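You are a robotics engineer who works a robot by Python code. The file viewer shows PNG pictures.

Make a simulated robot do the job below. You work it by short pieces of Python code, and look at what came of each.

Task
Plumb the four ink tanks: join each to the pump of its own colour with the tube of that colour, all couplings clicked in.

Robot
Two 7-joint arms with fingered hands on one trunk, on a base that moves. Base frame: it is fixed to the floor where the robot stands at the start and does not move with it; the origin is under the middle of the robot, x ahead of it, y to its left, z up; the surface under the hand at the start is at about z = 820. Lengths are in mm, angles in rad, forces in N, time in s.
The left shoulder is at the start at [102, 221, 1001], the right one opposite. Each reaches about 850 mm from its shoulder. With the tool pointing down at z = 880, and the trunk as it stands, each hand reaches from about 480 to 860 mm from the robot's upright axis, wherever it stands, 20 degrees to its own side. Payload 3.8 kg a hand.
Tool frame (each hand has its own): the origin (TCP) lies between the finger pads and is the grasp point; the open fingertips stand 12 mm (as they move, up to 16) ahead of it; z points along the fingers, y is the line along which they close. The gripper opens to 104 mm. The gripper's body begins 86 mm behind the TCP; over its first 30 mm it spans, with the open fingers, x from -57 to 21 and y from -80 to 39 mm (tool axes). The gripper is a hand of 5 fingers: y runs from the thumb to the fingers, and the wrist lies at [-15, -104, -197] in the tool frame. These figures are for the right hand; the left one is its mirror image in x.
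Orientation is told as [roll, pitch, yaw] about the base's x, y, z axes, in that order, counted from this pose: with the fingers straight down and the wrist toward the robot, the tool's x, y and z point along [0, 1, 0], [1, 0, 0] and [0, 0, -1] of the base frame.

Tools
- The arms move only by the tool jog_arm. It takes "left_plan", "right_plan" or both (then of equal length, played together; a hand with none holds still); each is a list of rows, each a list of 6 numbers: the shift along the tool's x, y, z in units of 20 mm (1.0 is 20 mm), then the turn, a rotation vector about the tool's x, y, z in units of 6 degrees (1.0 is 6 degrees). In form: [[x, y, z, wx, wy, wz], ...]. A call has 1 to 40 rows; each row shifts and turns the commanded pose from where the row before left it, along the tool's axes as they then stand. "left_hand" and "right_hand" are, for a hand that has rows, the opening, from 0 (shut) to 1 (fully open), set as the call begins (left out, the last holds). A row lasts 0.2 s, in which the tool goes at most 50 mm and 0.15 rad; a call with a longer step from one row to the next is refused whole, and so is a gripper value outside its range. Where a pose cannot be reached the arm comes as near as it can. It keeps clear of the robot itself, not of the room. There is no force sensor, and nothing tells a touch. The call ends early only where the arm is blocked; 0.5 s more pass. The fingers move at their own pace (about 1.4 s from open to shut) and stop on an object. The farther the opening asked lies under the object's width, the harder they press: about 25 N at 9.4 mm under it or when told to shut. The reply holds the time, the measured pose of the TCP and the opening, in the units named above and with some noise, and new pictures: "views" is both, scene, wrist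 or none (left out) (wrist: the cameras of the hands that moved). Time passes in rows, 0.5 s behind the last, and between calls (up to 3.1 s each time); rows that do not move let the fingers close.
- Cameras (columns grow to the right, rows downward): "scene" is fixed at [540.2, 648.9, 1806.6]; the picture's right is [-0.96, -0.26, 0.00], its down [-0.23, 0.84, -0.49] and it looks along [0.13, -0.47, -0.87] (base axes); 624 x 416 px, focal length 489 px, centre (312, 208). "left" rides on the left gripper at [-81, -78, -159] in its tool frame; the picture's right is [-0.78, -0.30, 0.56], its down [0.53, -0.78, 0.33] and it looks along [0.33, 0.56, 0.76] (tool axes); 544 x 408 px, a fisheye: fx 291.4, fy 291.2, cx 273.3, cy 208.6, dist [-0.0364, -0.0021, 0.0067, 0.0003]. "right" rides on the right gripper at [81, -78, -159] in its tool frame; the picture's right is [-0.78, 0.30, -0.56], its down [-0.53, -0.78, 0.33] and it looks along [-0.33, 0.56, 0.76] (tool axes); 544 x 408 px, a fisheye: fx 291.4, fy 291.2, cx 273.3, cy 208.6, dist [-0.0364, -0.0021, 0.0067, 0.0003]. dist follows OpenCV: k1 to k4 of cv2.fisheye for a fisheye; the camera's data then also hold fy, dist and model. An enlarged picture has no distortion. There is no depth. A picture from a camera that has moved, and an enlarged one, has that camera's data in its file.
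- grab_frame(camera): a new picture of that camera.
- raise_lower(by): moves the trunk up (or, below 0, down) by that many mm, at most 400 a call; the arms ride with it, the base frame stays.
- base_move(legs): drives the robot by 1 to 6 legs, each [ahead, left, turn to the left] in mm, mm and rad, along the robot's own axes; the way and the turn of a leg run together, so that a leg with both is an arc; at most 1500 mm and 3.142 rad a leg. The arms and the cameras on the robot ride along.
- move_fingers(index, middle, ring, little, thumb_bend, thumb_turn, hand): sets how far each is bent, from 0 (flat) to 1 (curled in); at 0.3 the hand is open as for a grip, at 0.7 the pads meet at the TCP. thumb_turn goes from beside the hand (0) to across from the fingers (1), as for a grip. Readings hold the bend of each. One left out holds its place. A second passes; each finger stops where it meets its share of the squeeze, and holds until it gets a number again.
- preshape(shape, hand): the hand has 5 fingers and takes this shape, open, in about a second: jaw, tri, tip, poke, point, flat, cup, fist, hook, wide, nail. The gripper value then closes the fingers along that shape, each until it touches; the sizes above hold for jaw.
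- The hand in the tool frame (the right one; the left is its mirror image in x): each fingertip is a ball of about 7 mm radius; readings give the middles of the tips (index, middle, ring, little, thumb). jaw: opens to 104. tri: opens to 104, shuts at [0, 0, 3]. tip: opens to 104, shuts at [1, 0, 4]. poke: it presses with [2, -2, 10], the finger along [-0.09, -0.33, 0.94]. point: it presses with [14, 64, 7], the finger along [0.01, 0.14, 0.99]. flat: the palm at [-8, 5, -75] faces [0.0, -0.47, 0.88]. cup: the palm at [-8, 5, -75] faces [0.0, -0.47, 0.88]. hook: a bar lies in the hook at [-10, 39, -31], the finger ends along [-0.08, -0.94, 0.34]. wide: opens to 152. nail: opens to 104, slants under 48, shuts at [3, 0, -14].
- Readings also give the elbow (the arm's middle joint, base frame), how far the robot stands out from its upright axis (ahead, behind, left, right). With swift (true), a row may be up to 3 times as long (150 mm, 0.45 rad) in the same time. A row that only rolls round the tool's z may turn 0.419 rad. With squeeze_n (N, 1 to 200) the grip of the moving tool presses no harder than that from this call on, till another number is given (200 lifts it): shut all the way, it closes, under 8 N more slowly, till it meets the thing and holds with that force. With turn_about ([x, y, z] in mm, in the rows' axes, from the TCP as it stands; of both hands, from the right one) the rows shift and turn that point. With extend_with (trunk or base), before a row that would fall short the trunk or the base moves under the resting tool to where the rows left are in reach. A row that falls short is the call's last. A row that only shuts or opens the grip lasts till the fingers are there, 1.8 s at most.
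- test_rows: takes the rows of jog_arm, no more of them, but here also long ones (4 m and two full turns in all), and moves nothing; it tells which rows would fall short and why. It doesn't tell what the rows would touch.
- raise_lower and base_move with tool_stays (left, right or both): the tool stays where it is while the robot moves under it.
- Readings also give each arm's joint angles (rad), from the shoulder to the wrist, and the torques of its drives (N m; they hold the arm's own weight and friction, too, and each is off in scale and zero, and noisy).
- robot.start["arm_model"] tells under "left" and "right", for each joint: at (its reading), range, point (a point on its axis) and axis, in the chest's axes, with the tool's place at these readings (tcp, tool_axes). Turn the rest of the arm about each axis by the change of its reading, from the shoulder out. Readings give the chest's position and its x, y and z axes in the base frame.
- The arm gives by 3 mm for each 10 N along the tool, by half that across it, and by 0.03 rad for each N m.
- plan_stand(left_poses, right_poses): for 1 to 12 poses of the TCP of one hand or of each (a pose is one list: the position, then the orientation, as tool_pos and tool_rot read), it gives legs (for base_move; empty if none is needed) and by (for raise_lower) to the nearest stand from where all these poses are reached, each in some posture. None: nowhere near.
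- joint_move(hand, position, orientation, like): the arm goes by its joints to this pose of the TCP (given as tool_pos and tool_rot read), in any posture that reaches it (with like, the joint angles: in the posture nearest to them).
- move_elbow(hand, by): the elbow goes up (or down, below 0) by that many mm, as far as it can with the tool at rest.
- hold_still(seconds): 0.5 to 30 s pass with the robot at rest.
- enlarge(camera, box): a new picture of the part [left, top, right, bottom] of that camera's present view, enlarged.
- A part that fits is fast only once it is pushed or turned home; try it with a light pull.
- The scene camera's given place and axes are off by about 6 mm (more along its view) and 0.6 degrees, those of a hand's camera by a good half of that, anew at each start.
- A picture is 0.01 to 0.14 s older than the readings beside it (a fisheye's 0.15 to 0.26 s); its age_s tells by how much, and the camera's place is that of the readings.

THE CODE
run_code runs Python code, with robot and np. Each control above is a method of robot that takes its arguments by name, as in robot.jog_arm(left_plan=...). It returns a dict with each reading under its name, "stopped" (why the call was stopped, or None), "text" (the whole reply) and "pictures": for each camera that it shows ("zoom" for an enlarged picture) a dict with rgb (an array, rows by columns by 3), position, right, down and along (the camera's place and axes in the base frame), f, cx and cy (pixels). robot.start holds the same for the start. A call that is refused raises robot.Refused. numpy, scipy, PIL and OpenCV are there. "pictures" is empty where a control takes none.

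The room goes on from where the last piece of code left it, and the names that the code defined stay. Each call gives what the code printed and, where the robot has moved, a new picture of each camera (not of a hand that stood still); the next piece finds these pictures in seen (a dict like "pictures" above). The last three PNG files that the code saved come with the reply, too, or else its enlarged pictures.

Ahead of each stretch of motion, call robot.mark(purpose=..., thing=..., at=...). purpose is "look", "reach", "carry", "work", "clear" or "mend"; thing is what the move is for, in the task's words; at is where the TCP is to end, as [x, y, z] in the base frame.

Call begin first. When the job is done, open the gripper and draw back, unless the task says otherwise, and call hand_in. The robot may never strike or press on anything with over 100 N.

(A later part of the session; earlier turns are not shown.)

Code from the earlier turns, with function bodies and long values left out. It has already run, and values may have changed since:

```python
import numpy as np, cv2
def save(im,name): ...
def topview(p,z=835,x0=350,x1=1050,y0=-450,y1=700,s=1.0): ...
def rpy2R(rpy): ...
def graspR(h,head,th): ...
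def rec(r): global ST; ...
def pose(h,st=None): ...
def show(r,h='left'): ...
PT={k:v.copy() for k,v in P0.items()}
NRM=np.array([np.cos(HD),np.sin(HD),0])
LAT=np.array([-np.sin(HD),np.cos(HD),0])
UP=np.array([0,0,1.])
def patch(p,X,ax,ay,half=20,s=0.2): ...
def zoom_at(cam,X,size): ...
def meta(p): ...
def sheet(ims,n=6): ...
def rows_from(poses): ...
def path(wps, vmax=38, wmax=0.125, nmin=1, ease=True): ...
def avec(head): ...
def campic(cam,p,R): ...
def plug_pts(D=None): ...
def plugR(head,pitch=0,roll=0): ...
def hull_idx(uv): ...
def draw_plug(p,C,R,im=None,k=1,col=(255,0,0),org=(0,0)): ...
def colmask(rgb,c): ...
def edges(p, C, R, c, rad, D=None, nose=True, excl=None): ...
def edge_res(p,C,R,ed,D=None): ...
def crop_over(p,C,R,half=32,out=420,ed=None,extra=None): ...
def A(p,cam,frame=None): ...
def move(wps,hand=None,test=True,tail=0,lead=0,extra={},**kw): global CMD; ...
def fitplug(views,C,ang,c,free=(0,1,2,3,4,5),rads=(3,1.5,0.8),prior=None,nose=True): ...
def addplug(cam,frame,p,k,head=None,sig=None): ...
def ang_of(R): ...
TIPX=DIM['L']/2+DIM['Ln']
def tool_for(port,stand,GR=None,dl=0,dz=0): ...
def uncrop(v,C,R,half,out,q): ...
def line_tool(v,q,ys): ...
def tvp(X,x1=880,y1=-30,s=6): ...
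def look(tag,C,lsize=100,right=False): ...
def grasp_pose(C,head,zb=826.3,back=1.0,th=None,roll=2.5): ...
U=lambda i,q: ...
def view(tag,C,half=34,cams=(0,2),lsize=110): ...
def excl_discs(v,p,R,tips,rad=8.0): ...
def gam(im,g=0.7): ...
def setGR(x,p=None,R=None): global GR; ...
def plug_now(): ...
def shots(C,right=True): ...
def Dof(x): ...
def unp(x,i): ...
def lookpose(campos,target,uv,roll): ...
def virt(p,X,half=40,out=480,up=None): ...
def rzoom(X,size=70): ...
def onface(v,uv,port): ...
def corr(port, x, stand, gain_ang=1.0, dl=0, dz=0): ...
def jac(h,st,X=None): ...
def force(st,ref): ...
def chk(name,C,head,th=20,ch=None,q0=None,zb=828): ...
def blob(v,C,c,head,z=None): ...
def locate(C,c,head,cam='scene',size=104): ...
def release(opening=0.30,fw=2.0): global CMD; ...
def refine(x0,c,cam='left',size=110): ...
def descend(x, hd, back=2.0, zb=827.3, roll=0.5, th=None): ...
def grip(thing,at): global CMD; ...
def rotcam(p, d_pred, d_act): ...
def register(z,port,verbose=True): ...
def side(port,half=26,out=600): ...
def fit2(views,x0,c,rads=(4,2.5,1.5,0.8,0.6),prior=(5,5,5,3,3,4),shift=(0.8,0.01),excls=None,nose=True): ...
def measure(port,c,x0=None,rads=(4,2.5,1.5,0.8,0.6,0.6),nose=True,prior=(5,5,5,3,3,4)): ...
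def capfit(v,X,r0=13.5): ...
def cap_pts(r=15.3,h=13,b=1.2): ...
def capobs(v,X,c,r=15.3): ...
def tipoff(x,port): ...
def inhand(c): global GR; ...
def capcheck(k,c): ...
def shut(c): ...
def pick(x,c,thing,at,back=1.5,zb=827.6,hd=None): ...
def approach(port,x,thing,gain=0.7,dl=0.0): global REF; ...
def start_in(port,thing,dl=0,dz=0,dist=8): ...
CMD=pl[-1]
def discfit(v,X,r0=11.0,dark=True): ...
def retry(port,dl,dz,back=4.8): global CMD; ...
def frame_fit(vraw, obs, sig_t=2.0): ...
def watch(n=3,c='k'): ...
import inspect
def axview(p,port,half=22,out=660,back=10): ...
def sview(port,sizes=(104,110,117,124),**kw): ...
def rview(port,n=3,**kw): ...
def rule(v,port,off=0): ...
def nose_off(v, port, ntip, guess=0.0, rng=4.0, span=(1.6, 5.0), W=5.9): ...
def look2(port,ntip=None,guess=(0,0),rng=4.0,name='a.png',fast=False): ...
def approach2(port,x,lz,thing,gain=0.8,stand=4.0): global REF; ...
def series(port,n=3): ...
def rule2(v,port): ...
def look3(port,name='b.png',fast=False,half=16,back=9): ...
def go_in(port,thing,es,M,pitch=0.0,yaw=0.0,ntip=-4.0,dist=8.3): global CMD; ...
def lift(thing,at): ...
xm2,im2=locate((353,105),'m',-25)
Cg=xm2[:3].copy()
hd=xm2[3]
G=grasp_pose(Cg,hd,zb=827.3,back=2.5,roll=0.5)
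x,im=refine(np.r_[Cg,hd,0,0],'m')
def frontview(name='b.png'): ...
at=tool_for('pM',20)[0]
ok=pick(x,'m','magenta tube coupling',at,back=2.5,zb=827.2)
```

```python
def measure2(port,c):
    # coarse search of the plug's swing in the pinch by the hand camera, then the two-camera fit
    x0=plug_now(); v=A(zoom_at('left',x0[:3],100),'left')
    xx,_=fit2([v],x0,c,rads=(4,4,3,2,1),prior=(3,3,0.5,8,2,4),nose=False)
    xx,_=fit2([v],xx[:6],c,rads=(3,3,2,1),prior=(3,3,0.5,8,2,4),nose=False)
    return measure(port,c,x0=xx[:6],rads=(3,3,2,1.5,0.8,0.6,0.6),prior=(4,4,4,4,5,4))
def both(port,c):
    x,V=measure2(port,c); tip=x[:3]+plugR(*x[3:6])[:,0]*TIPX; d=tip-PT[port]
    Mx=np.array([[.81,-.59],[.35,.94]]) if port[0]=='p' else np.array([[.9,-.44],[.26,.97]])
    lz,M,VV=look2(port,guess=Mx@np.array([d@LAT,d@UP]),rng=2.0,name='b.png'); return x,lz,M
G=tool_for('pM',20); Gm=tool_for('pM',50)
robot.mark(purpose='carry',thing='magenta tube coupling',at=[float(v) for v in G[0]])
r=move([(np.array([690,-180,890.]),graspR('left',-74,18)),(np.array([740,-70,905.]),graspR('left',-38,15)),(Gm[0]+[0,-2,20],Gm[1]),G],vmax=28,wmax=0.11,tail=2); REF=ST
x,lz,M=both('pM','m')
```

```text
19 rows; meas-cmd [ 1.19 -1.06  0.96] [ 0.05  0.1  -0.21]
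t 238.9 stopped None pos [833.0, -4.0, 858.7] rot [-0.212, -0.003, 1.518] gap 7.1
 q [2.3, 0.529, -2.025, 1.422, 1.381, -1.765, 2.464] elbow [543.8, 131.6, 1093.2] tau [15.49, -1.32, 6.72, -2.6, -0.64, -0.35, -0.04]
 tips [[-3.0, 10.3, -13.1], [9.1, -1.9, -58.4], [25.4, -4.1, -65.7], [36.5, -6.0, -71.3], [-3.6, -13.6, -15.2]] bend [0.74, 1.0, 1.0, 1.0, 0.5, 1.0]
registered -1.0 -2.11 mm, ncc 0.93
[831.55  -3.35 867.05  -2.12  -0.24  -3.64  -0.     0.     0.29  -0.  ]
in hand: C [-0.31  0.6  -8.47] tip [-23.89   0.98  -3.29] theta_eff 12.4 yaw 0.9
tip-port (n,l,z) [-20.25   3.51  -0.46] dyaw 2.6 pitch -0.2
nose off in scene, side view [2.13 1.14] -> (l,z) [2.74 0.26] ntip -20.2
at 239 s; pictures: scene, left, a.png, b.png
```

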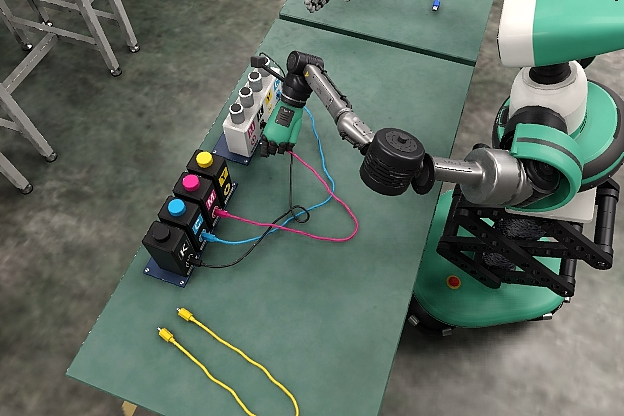

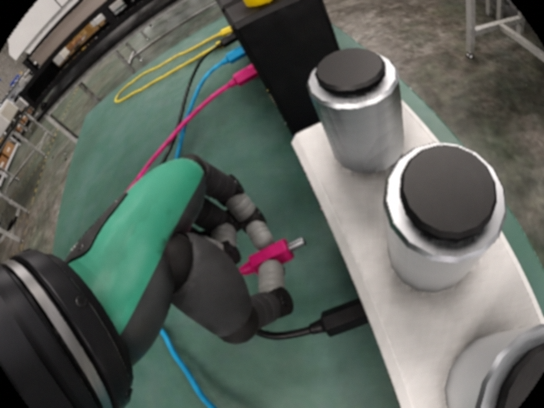

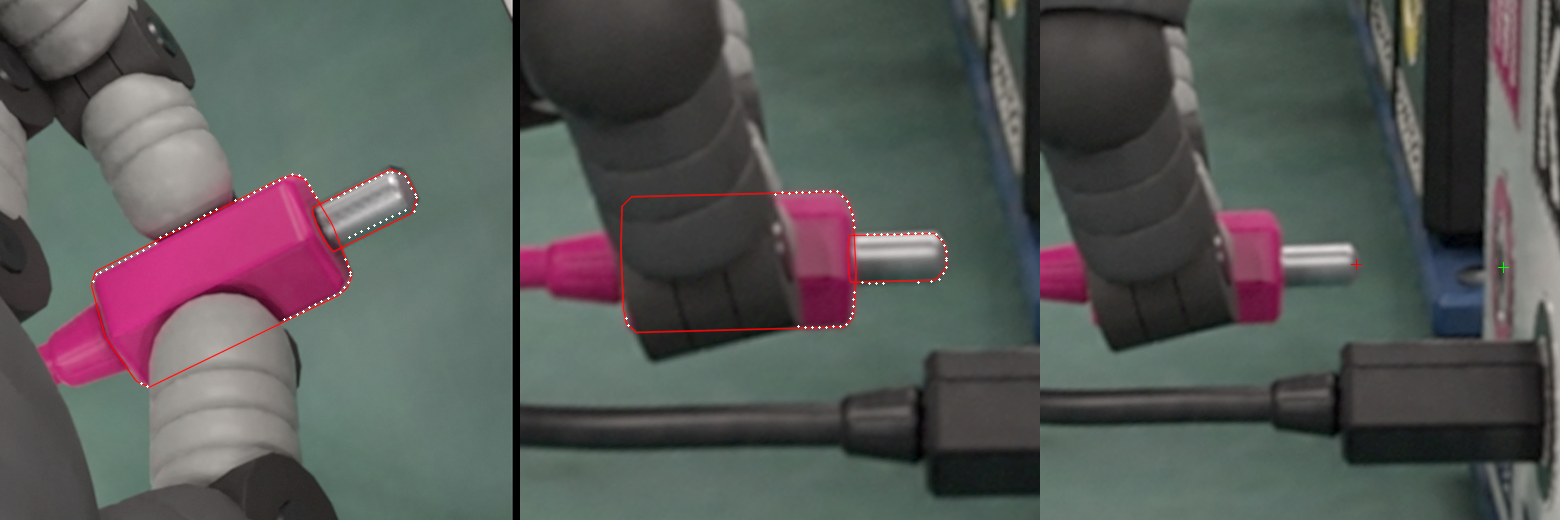

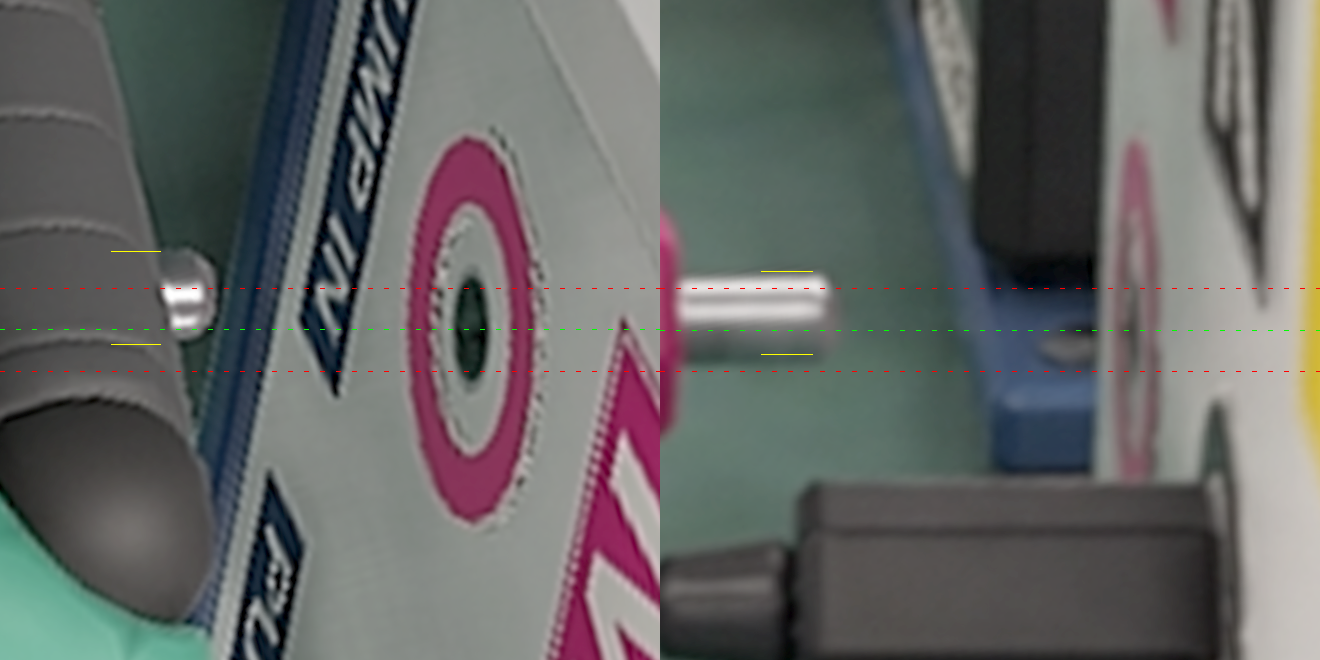

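```python
lz=np.linalg.solve(M,[2.37,0.95]); print(lz)
approach2('pM',x,lz,'magenta tube coupling',gain=0.8)
M=look3('pM')
```

```text
[2.87 0.01]
6 rows; meas-cmd [ 0.26 -0.89 -0.75] [-0.25 -0.08  0.01]
t 240.2 stopped None pos [848.1, -7.2, 856.9] rot [-0.219, 0.002, 1.485] gap 7.1
 q [2.279, 0.501, -2.016, 1.358, 1.36, -1.73, 2.414] elbow [545.5, 119.4, 1090.1] tau [16.21, -0.76, 6.55, -2.2, -0.66, -0.34, 0.02]
 tips [[-3.0, 10.3, -13.1], [9.1, -1.9, -58.4], [25.4, -4.1, -65.7], [36.5, -6.0, -71.3], [-3.6, -13.6, -15.2]] bend [0.74, 1.0, 1.0, 1.0, 0.5, 1.0]
M [[0.83, -0.56], [0.33, 0.95]] took 18.4 px/mm 20.0
at 240 s; pictures: scene, left, b.png
```

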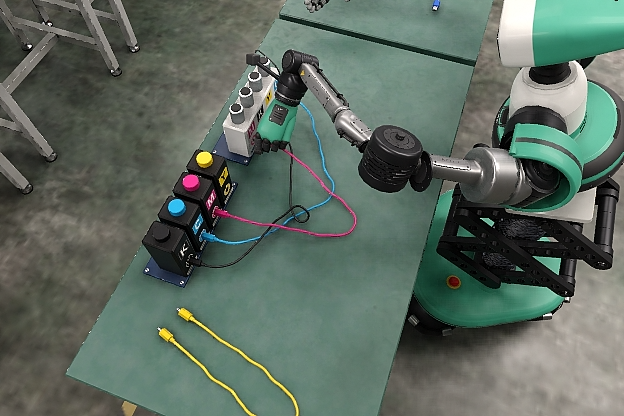

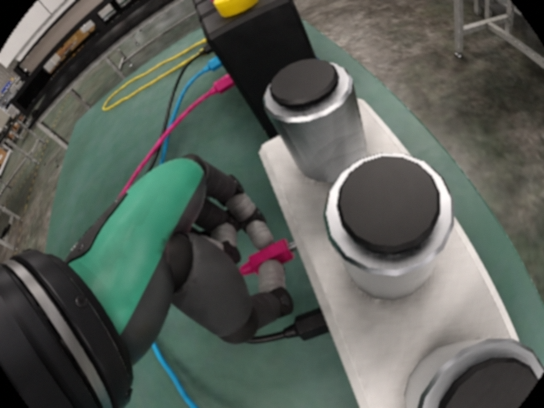

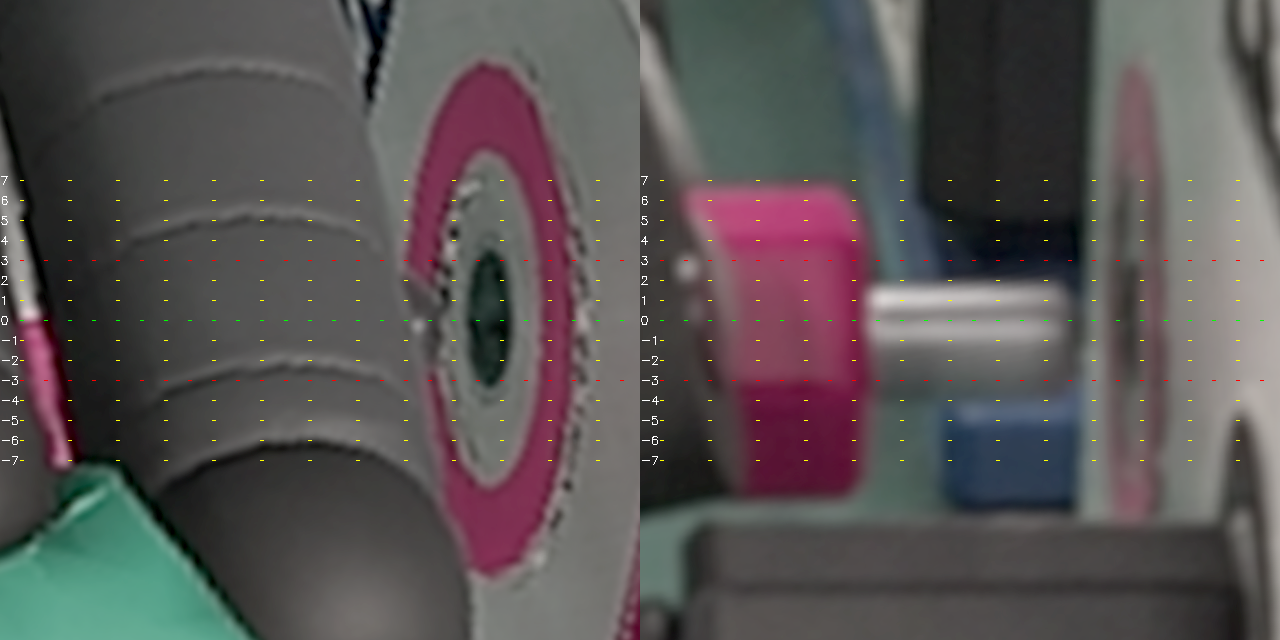

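```python
go_in('pM','magenta tube coupling',[-0.15,-1.0],M,ntip=-3.5,dist=8.0)
vr=side('pM')
```

```text
off (l,z) [-0.72 -0.81]
t 241.9 stopped None pos [854.4, -4.6, 857.1] rot [-0.218, -0.002, 1.49] gap 7.1
 q [2.271, 0.487, -2.014, 1.318, 1.354, -1.724, 2.391] elbow [547.0, 115.6, 1087.6] tau [18.4, -3.51, 9.11, -2.35, -0.93, 1.07, 0.03]
 tips [[-7.6, 9.9, -12.5], [9.1, -1.9, -58.4], [25.4, -4.1, -65.7], [36.5, -6.0, -71.3], [-1.5, -14.8, -14.4]] bend [0.74, 1.0, 1.0, 1.0, 0.5, 1.0]
F [ 4.37 -5.18  2.7 ]
registered -0.53 -1.69 mm, ncc 0.9
pred tip-port (n,l,z) [ 1.11  4.06 -1.92] ang [-3.72  0.1 ] F [ 4.37 -5.18  2.7 ]
at 242 s; pictures: scene, left, a.png
```

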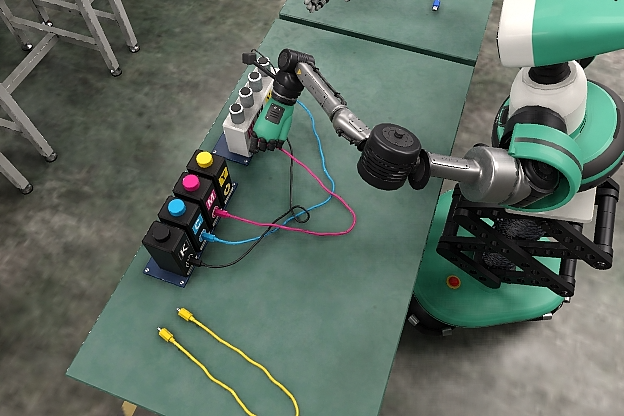

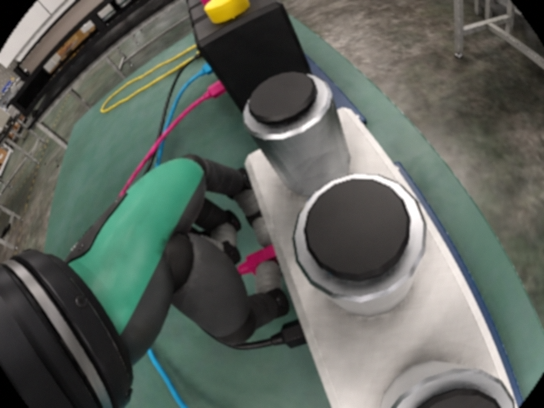

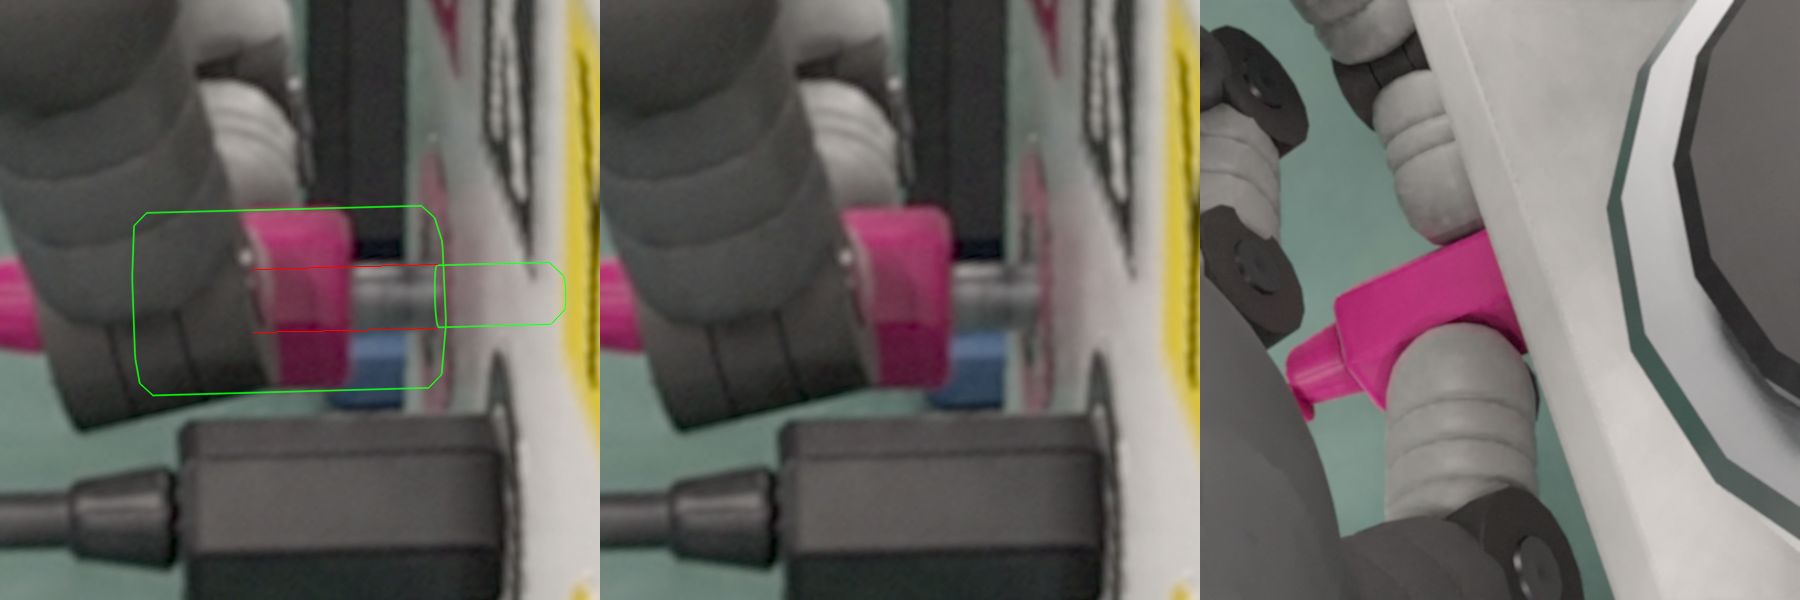

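```python
vr=side('pM')
S_=zoom_at('scene',PT['pM']-NRM*40,110); save(gam(S_['rgb'],0.7),'b.png')
```

```text
registered -1.78 -2.22 mm, ncc 0.92
pred tip-port (n,l,z) [ 1.11  4.06 -1.92] ang [-3.72  0.1 ] F [ 4.37 -5.18  2.7 ]
at 242 s; pictures: a.png, b.png
```

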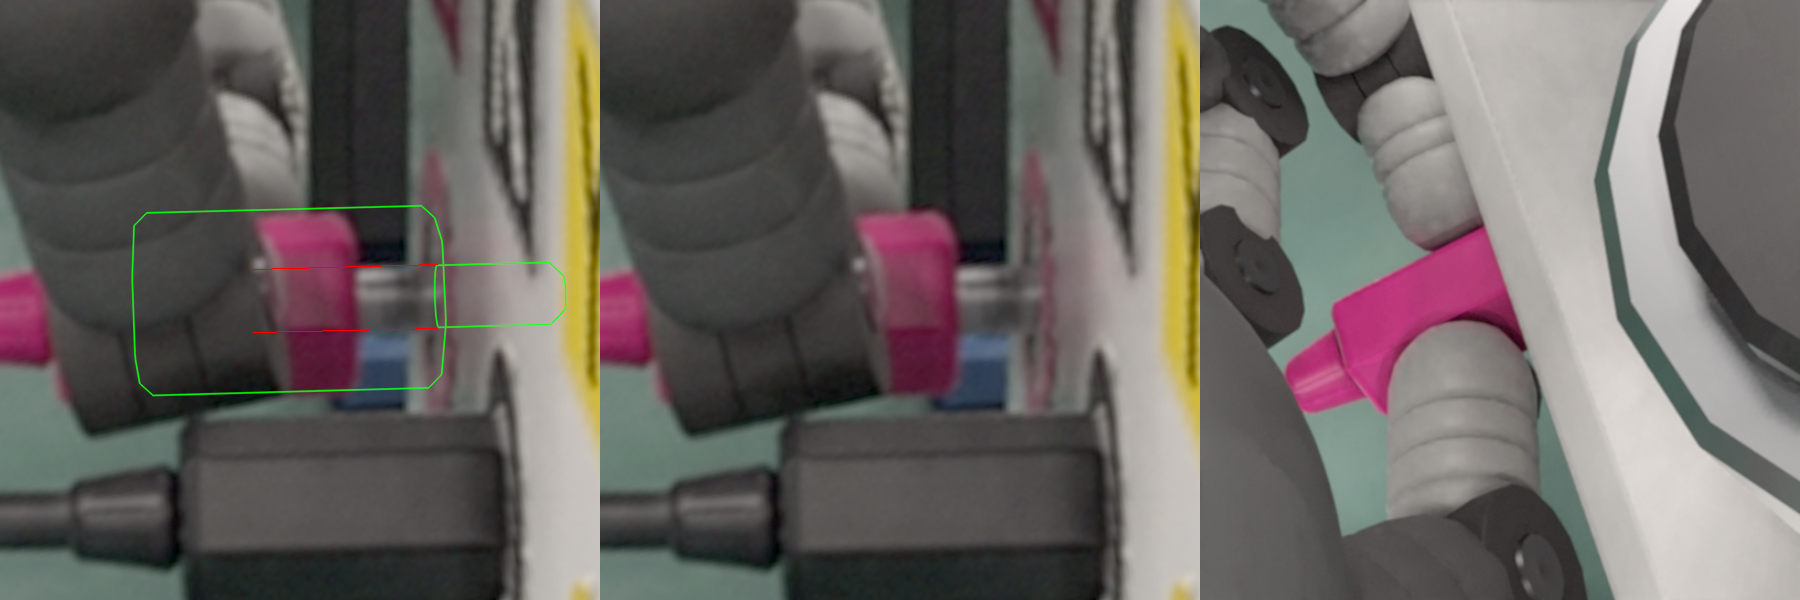

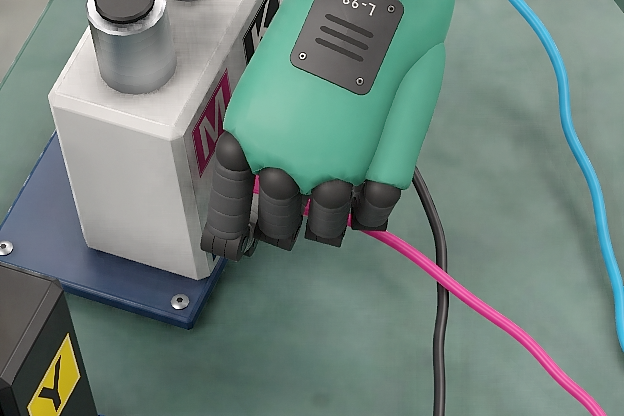

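```python
r=move([(CMD[0]+NRM*14.0,CMD[1])],vmax=3.5,tail=1,hand=0.0,extra=dict(squeeze_n=20)); print(force(ST,REF))
vr=side('pM')
```

```text
7 rows; meas-cmd [-4.02  0.12 -0.06] [-0.14 -0.09  0.19]
t 244.2 stopped None pos [865.8, -7.3, 858.4] rot [-0.219, 0.0, 1.488] gap 7.0
 q [2.25, 0.45, -2.007, 1.239, 1.349, -1.712, 2.354] elbow [552.7, 110.0, 1085.7] tau [17.82, -2.01, 7.44, -4.15, -1.91, 1.61, 0.3]
 tips [[-2.6, 10.1, -13.9], [9.1, -1.9, -58.4], [25.4, -4.1, -65.7], [37.4, -4.9, -71.1], [-0.1, -14.3, -15.4]] bend [0.74, 1.0, 1.0, 1.0, 0.5, 1.0]
[10.62 -1.2  -0.06]
registered 0.46 -0.83 mm, ncc 0.85
pred tip-port (n,l,z) [12.69  2.28 -0.6 ] ang [-3.84  0.15] F [10.62 -1.2  -0.06]
at 244 s; pictures: scene, left, a.png
```

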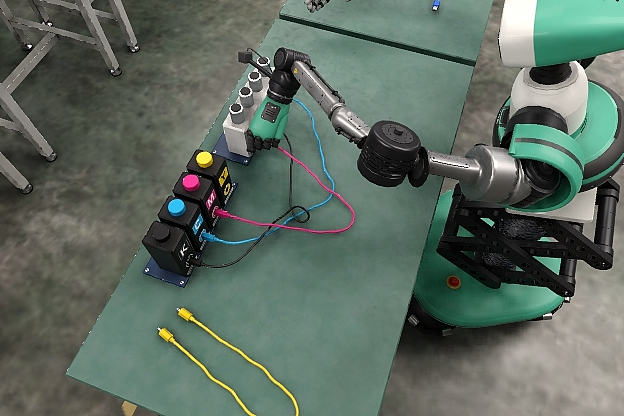

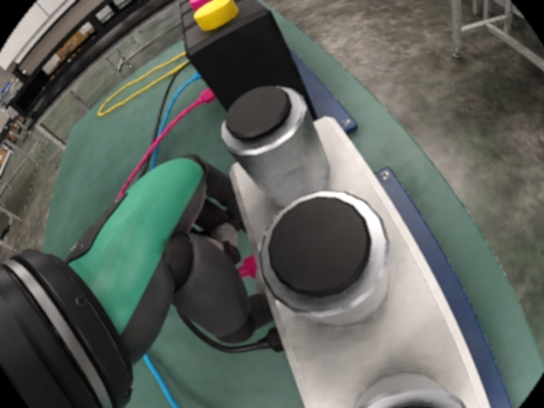

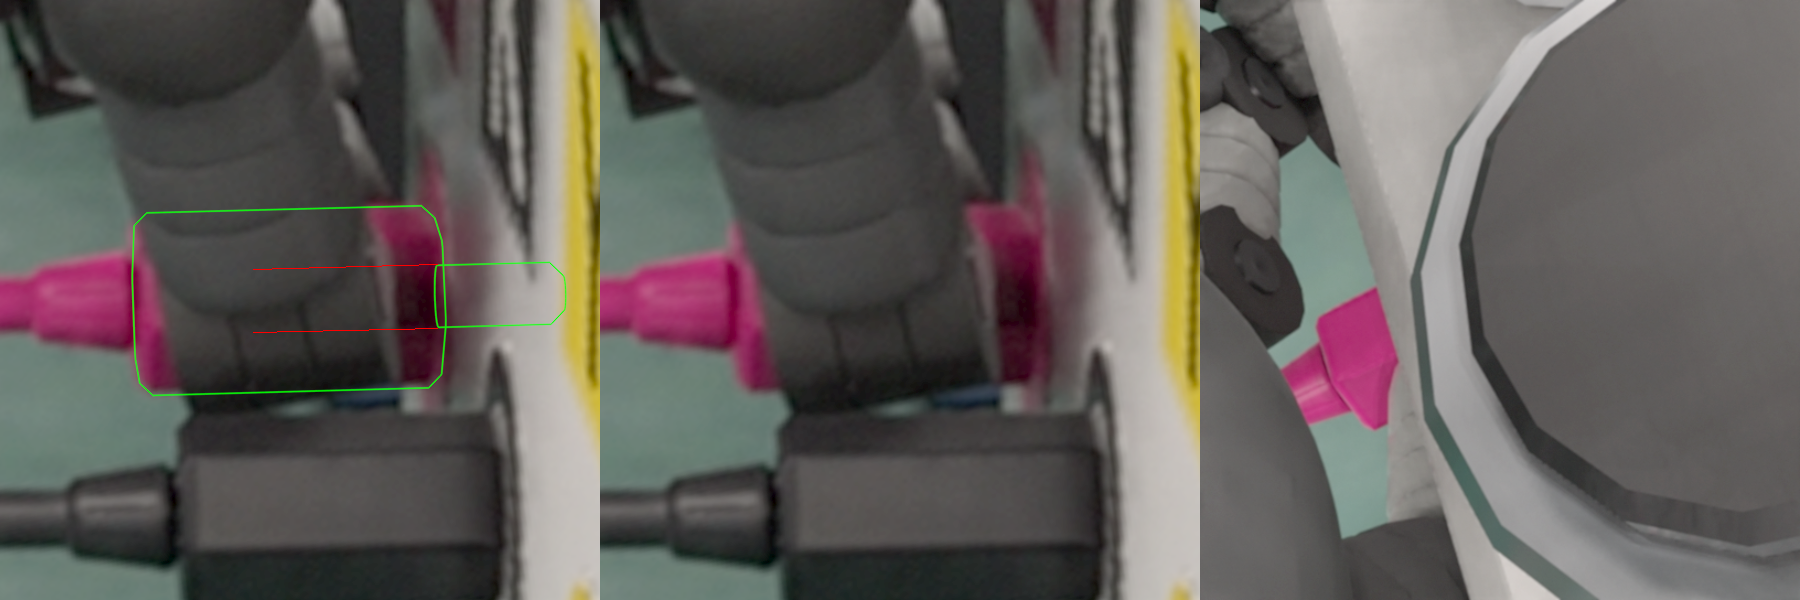

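```python
p0,R0=CMD
pl=[CMD,(p0+NRM*1.4,R0),(p0+NRM*1.4,R0),(p0-NRM*3.2,R0),(p0-NRM*7.6,R0),(p0-NRM*7.6,R0)]
r=rec(robot.jog_arm(left_plan=rows_from(pl))); CMD=pl[-1]; show(r); print(pose('left')[0]-CMD[0],force(ST,REF))
vr=side('pM')
xy1,im1=locate(PT['y1'],'y',-22); xy2,im2=locate(np.array([876,425,826.6]),'y',-18); save(gam(np.vstack([im1,im2]),0.8),'c.png')
S=A(robot.grab_frame(camera='scene')['pictures']['scene'],'scene'); save(topview(S,z=823,x0=400,x1=1000,y0=-500,y1=700,s=1.2),'b.png')
```

```text
t 245.7 stopped None pos [865.1, -7.1, 857.8] rot [-0.223, 0.003, 1.486] gap 6.9
 q [2.292, 0.457, -2.042, 1.276, 1.381, -1.703, 2.372] elbow [551.8, 110.3, 1087.4] tau [15.6, -1.98, 6.48, -1.82, 0.16, -0.76, -0.18]
 tips [[-2.6, 10.1, -13.9], [9.1, -1.9, -58.4], [25.4, -4.1, -65.7], [37.4, -4.9, -71.1], [-2.7, -14.3, -14.4]] bend [0.74, 1.0, 1.0, 1.0, 0.5, 1.0]
[ 2.85 -0.31 -0.66] [-3.88 -1.34 -0.37]
registered -2.03 -3.19 mm, ncc 0.91
pred tip-port (n,l,z) [-11.48  24.09  -1.3 ] ang [81.23  0.77] F [-3.88 -1.34 -0.37]
plug [898.95 474.   826.64 -21.23   0.     0.  ]
plug [878.06 424.35 826.64 -16.17   0.     0.  ]
at 246 s; pictures: scene, a.png, c.png, b.png
```

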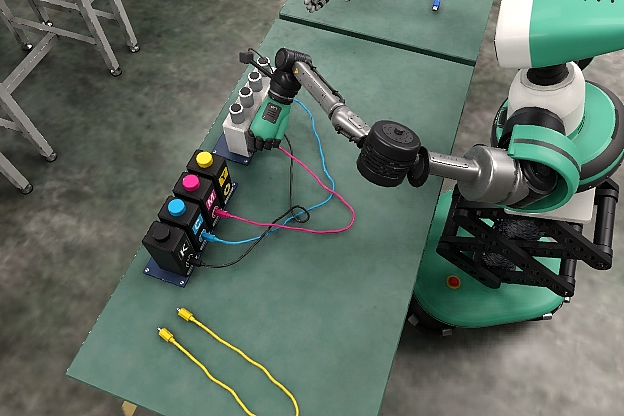

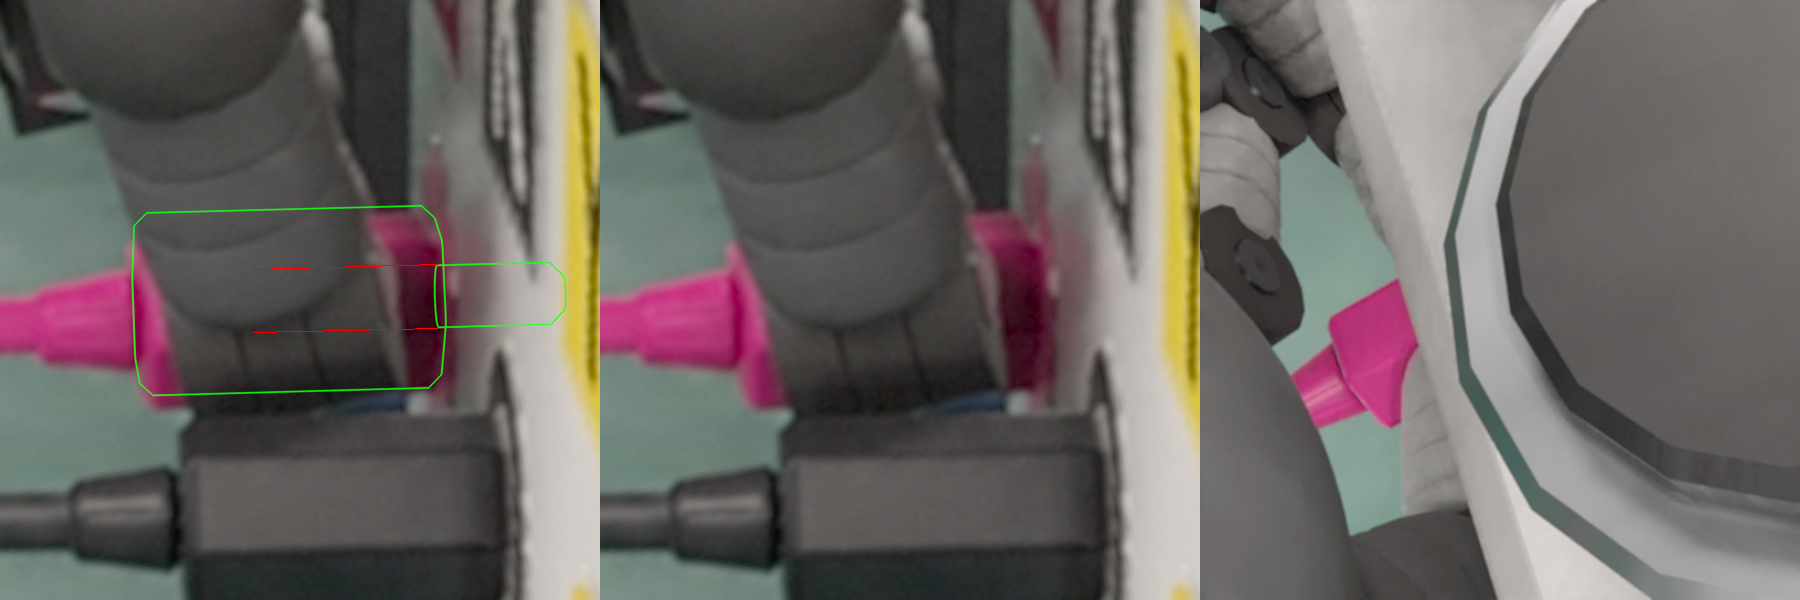

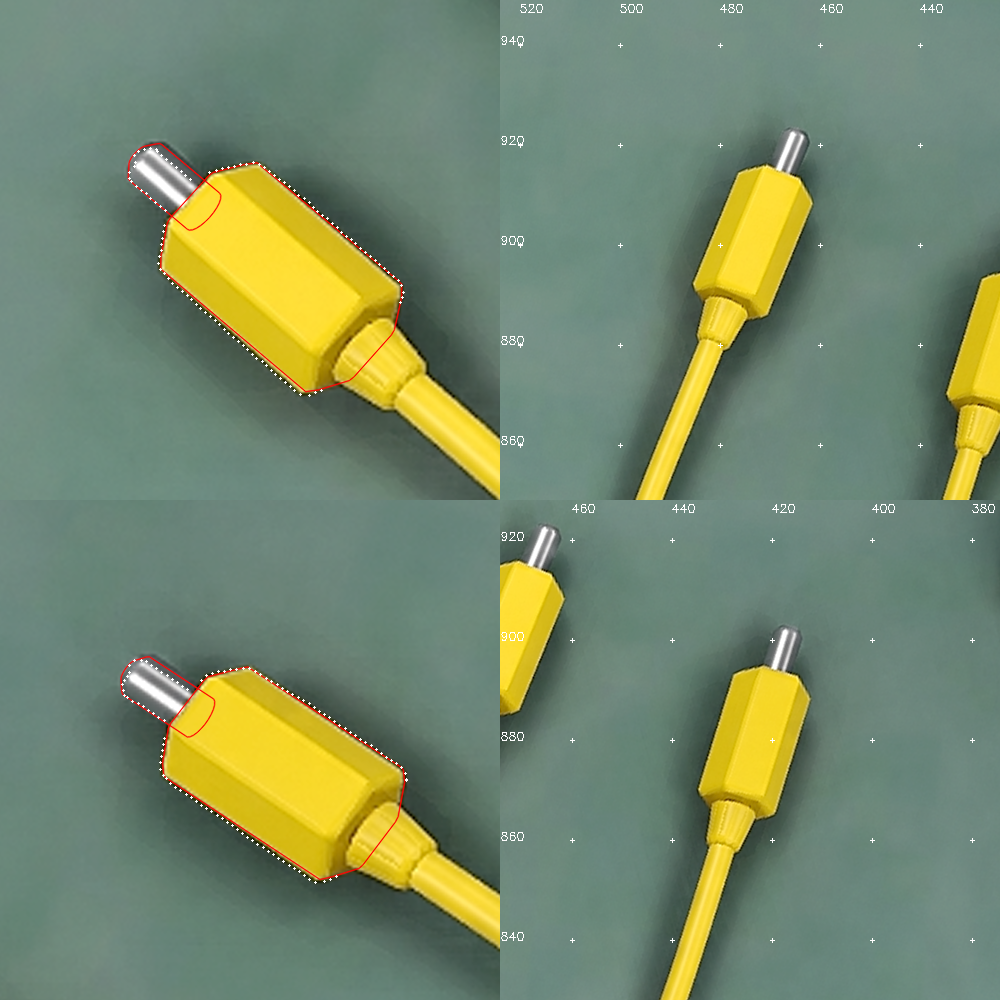

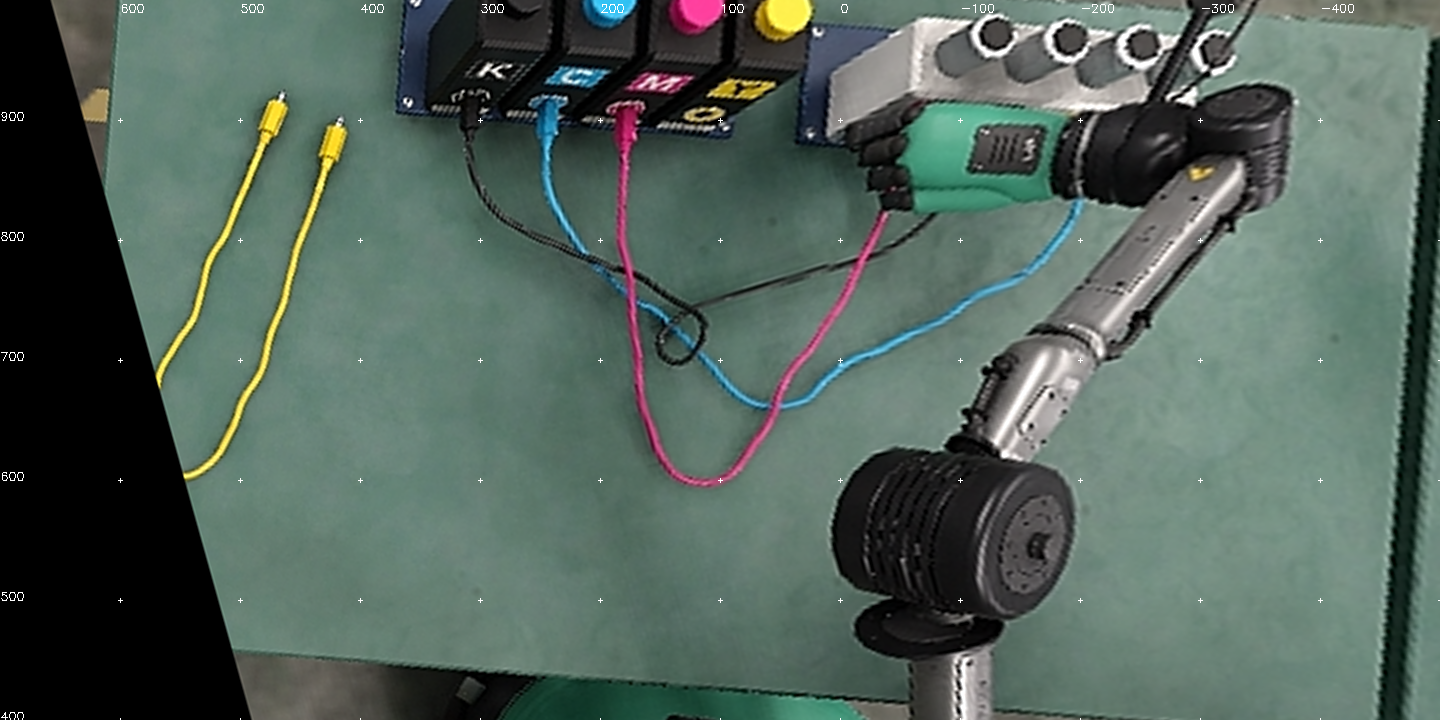

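```python
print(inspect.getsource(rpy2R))
R0=np.array([[0,1,0],[1,0,0],[0,0,-1.]]).T
import types
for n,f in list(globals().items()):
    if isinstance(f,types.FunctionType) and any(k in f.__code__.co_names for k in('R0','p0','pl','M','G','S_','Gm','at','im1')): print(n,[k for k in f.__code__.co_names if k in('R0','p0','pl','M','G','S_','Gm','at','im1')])
print(pose('left')[1].round(3),CMD[1].round(3)); print(plug_now())
q=chk('y2',xy2[:3],xy2[3])
for C,h in (([820,440],10),([820,440],40),([820,440],65),([760,400],40),([760,400],70),([760,400],90)): chk(str((C,h)),np.r_[C,826.6],h,q0=q)
```

```text
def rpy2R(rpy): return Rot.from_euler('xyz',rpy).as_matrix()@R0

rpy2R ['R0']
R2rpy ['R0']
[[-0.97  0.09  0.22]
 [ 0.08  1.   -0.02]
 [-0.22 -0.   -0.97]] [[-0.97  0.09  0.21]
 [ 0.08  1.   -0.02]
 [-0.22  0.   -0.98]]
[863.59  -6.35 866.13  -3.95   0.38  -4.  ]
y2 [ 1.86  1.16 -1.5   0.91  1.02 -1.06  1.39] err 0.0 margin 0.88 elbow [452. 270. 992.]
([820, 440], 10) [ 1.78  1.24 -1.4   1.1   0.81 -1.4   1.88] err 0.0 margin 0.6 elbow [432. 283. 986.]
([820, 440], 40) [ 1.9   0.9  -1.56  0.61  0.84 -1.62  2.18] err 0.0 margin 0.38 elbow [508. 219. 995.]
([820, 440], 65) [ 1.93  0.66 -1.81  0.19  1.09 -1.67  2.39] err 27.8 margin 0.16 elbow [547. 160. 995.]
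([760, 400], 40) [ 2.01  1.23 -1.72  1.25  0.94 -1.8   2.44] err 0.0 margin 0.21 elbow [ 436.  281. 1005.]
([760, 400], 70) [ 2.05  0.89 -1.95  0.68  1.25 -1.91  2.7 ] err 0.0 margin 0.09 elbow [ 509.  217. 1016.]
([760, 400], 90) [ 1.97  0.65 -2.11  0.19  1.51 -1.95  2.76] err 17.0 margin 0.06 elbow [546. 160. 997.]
at 246 s; pictures: none, as the robot has not moved
```

```python
release(opening=0.18)
Cg=xy2[:3].copy(); hd=xy2[3]
G=grasp_pose(Cg,hd,zb=827.3,back=2.5,roll=0.5)
robot.mark(purpose='reach',thing='yellow tube coupling',at=[float(v) for v in G[0]])
r=move([(np.array([822,50,915.]),graspR('left',-7,18)),(np.array([818,250,918.]),graspR('left',-12,20)),(np.array([850,395,892.]),graspR('left',-16,20)),(G[0]+[0,0,32],G[1])],hand=0.27,tail=2)
x,im=refine(np.r_[Cg,hd,0,0],'y'); save(gam(im,0.8),'a.png')
```

```text
t 247.1 stopped None pos [849.2, -6.4, 885.4] rot [-0.223, 0.001, 1.486] gap 18.5
 q [2.342, 0.492, -2.014, 1.333, 1.391, -1.759, 2.37] elbow [544.5, 117.2, 1098.9] tau [15.57, -1.17, 6.38, -2.87, -0.6, -0.39, -0.04]
 tips [[-3.8, 17.1, -12.6], [9.2, -3.5, -49.0], [24.7, -6.5, -57.9], [35.9, -7.6, -63.7], [-2.6, -17.5, -13.9]] bend [0.72, 0.94, 0.97, 0.98, 0.5, 1.0]
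17 rows; meas-cmd [-1.73  2.15 -1.17] [-0.31  0.09  0.14]
t 250.9 stopped None pos [876.6, 428.0, 844.1] rot [-0.349, -0.003, 1.291] gap 28.7
 q [2.26, 1.131, -2.089, 0.916, 1.264, -0.99, 1.431] elbow [449.7, 268.4, 1035.3] tau [12.42, -5.71, 6.32, -1.86, -0.56, 0.44, 0.02]
 tips [[-1.8, 22.5, -13.6], [8.5, -3.8, -47.8], [24.8, -6.1, -56.0], [35.3, -7.0, -62.4], [-2.3, -22.7, -15.1]] bend [0.71, 0.93, 0.95, 0.96, 0.5, 1.0]
refined [877.82 424.49 826.64 -18.08   0.     0.  ] shift [-0.23  0.14  0.   -1.9 ]
at 251 s; pictures: scene, left, a.png
```

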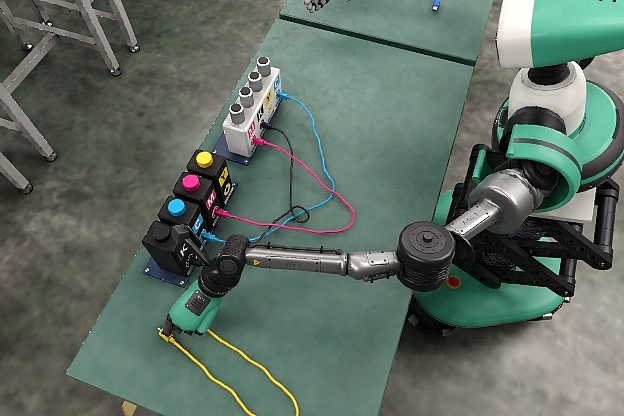

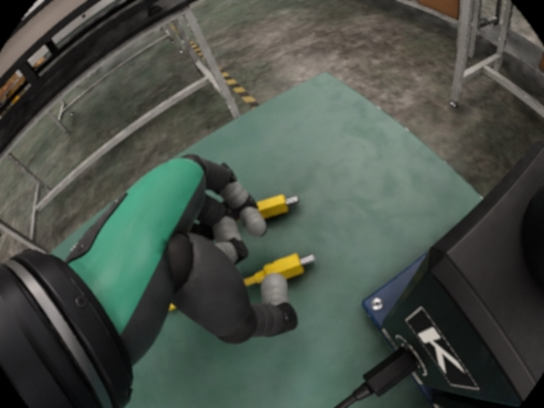

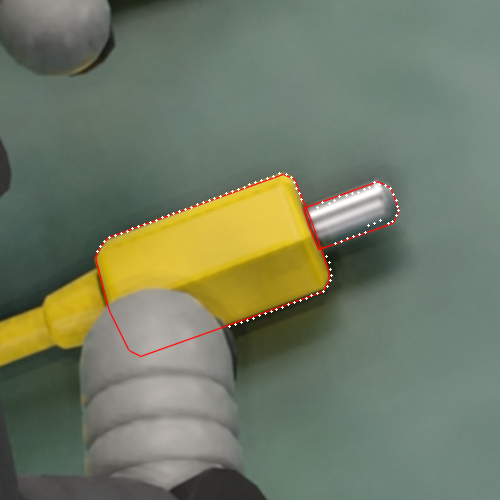

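```python
SQ=16
at=tool_for('pY',20)[0]
ok=pick(x,'y','yellow tube coupling',at,back=2.5,zb=827.3)
print(ok)
if ok:
    xi=inhand('y')
```

```text
5 rows; meas-cmd [-0.12 -0.81  0.43] [-0.35 -0.   -0.07]
t 252.1 stopped None pos [878.9, 424.1, 813.7] rot [-0.351, -0.003, 1.254] gap 28.9
 q [2.187, 1.138, -2.079, 0.918, 1.274, -0.915, 1.426] elbow [450.5, 267.5, 1028.2] tau [10.89, -3.79, 5.55, -1.79, -0.26, 0.29, -0.16]
 tips [[-1.8, 22.5, -13.6], [8.5, -3.8, -47.8], [24.8, -6.1, -56.0], [35.3, -7.0, -62.4], [-2.3, -22.7, -15.1]] bend [0.71, 0.93, 0.95, 0.96, 0.5, 1.0]
pinch-plug along,left,up -1.6 -0.7 1.0
shut: tips [ -2.9  11.7 -12.9] [ -2.1 -16.2 -15.6] sep 27.9 z 813.4
3 rows; meas-cmd [ 0.28 -1.51 -1.77] [-0.31  0.29 -0.02]
t 254.2 stopped None pos [879.3, 423.4, 827.5] rot [-0.346, -0.002, 1.255] gap 11.4
 q [2.21, 1.138, -2.063, 0.916, 1.269, -0.946, 1.405] elbow [451.9, 268.7, 1027.5] tau [12.67, -4.14, 6.37, -2.01, -0.41, 0.37, -0.06]
 tips [[-2.8, 12.1, -13.9], [8.9, -3.9, -54.4], [25.1, -5.7, -62.0], [35.6, -5.9, -68.0], [-3.4, -15.0, -15.4]] bend [0.74, 0.98, 0.99, 1.0, 0.5, 1.0]
5 rows; meas-cmd [ 0.28 -1.41 -1.47] [-0.24  0.14  0.04]
t 255.6 stopped None pos [879.3, 423.5, 843.8] rot [-0.348, -0.004, 1.256] gap 9.5
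 q [2.283, 1.131, -2.121, 0.918, 1.299, -0.965, 1.391] elbow [449.0, 266.6, 1038.6] tau [12.7, -5.19, 6.15, -1.72, -0.5, 0.39, -0.01]
 tips [[-2.6, 10.5, -12.2], [8.7, -1.6, -58.0], [24.9, -3.8, -64.8], [37.5, -5.6, -69.3], [-3.1, -13.6, -15.7]] bend [0.74, 1.0, 1.0, 1.0, 0.5, 1.0]
True
in hand: C [-0.91  0.18 -9.91] tip [-24.44  -1.1   -4.66] theta_eff 12.6 yaw -3.0
at 256 s; pictures: scene, left, a.png
```

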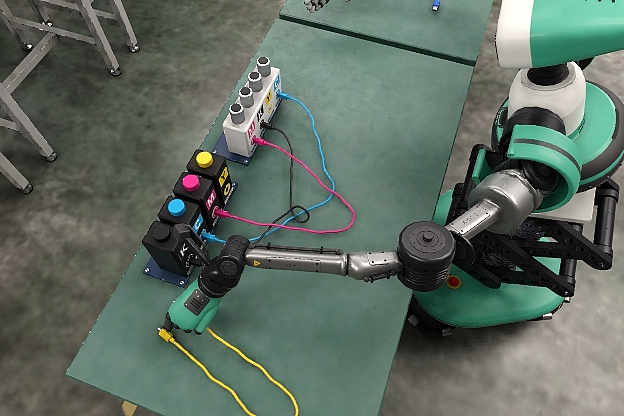

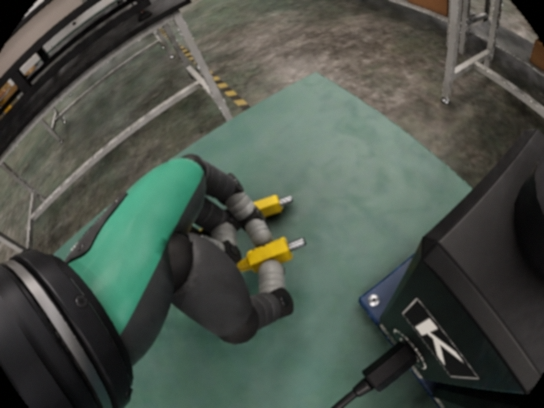

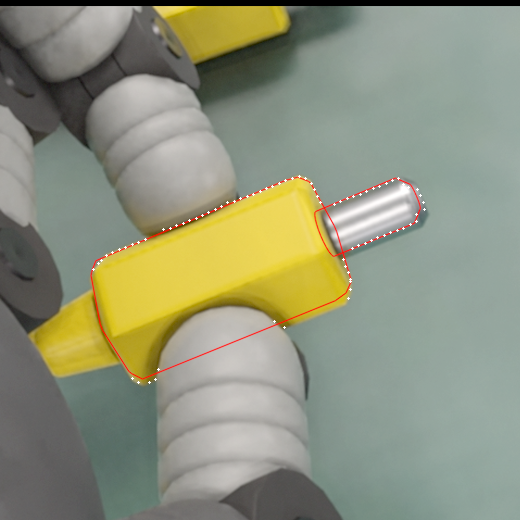

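```python
G=tool_for('pY',20); Gm=tool_for('pY',52)
robot.mark(purpose='carry',thing='yellow tube coupling',at=[float(v) for v in G[0]])
r=move([(np.array([835,400,895.]),graspR('left',-24,18)),(np.array([755,270,940.]),graspR('left',-42,16)),(np.array([725,60,945.]),graspR('left',-48,15)),(np.array([750,-85,918.]),graspR('left',-25,14)),(Gm[0]+[0,0,20],Gm[1]),G],vmax=30,wmax=0.11,tail=2); REF=ST
x,lz,M=both('pY','y')
```

```text
29 rows; meas-cmd [-0.85 -0.46 -1.02] [-0.13  0.21 -0.11]
t 261.8 stopped None pos [823.9, -110.1, 856.5] rot [-0.216, -0.001, 1.539] gap 6.8
 q [2.288, 0.218, -2.04, 1.225, 1.532, -1.791, 2.573] elbow [557.6, 37.1, 1098.9] tau [16.34, 0.55, 5.84, -2.89, -0.66, -0.39, 0.04]
 tips [[-3.1, 10.3, -12.3], [8.7, -2.4, -59.9], [25.1, -3.8, -66.0], [37.5, -5.6, -69.3], [-3.1, -13.6, -15.7]] bend [0.74, 1.0, 1.0, 1.0, 0.5, 1.0]
registered -0.93 -1.68 mm, ncc 0.88
[ 824.29 -112.35  866.08   -1.39    1.1    -4.01   -0.      0.      1.45   -0.  ]
in hand: C [-2.5  -2.23 -9.26] tip [-26.18  -2.04  -4.54] theta_eff 11.3 yaw 0.4
tip-port (n,l,z) [-19.    -1.4   -0.85] dyaw 3.4 pitch 1.1
nose off in scene, side view [ 0.01 -1.58] -> (l,z) [-1.   -1.29] ntip -19.0
at 266 s; pictures: scene, left, a.png, b.png
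```

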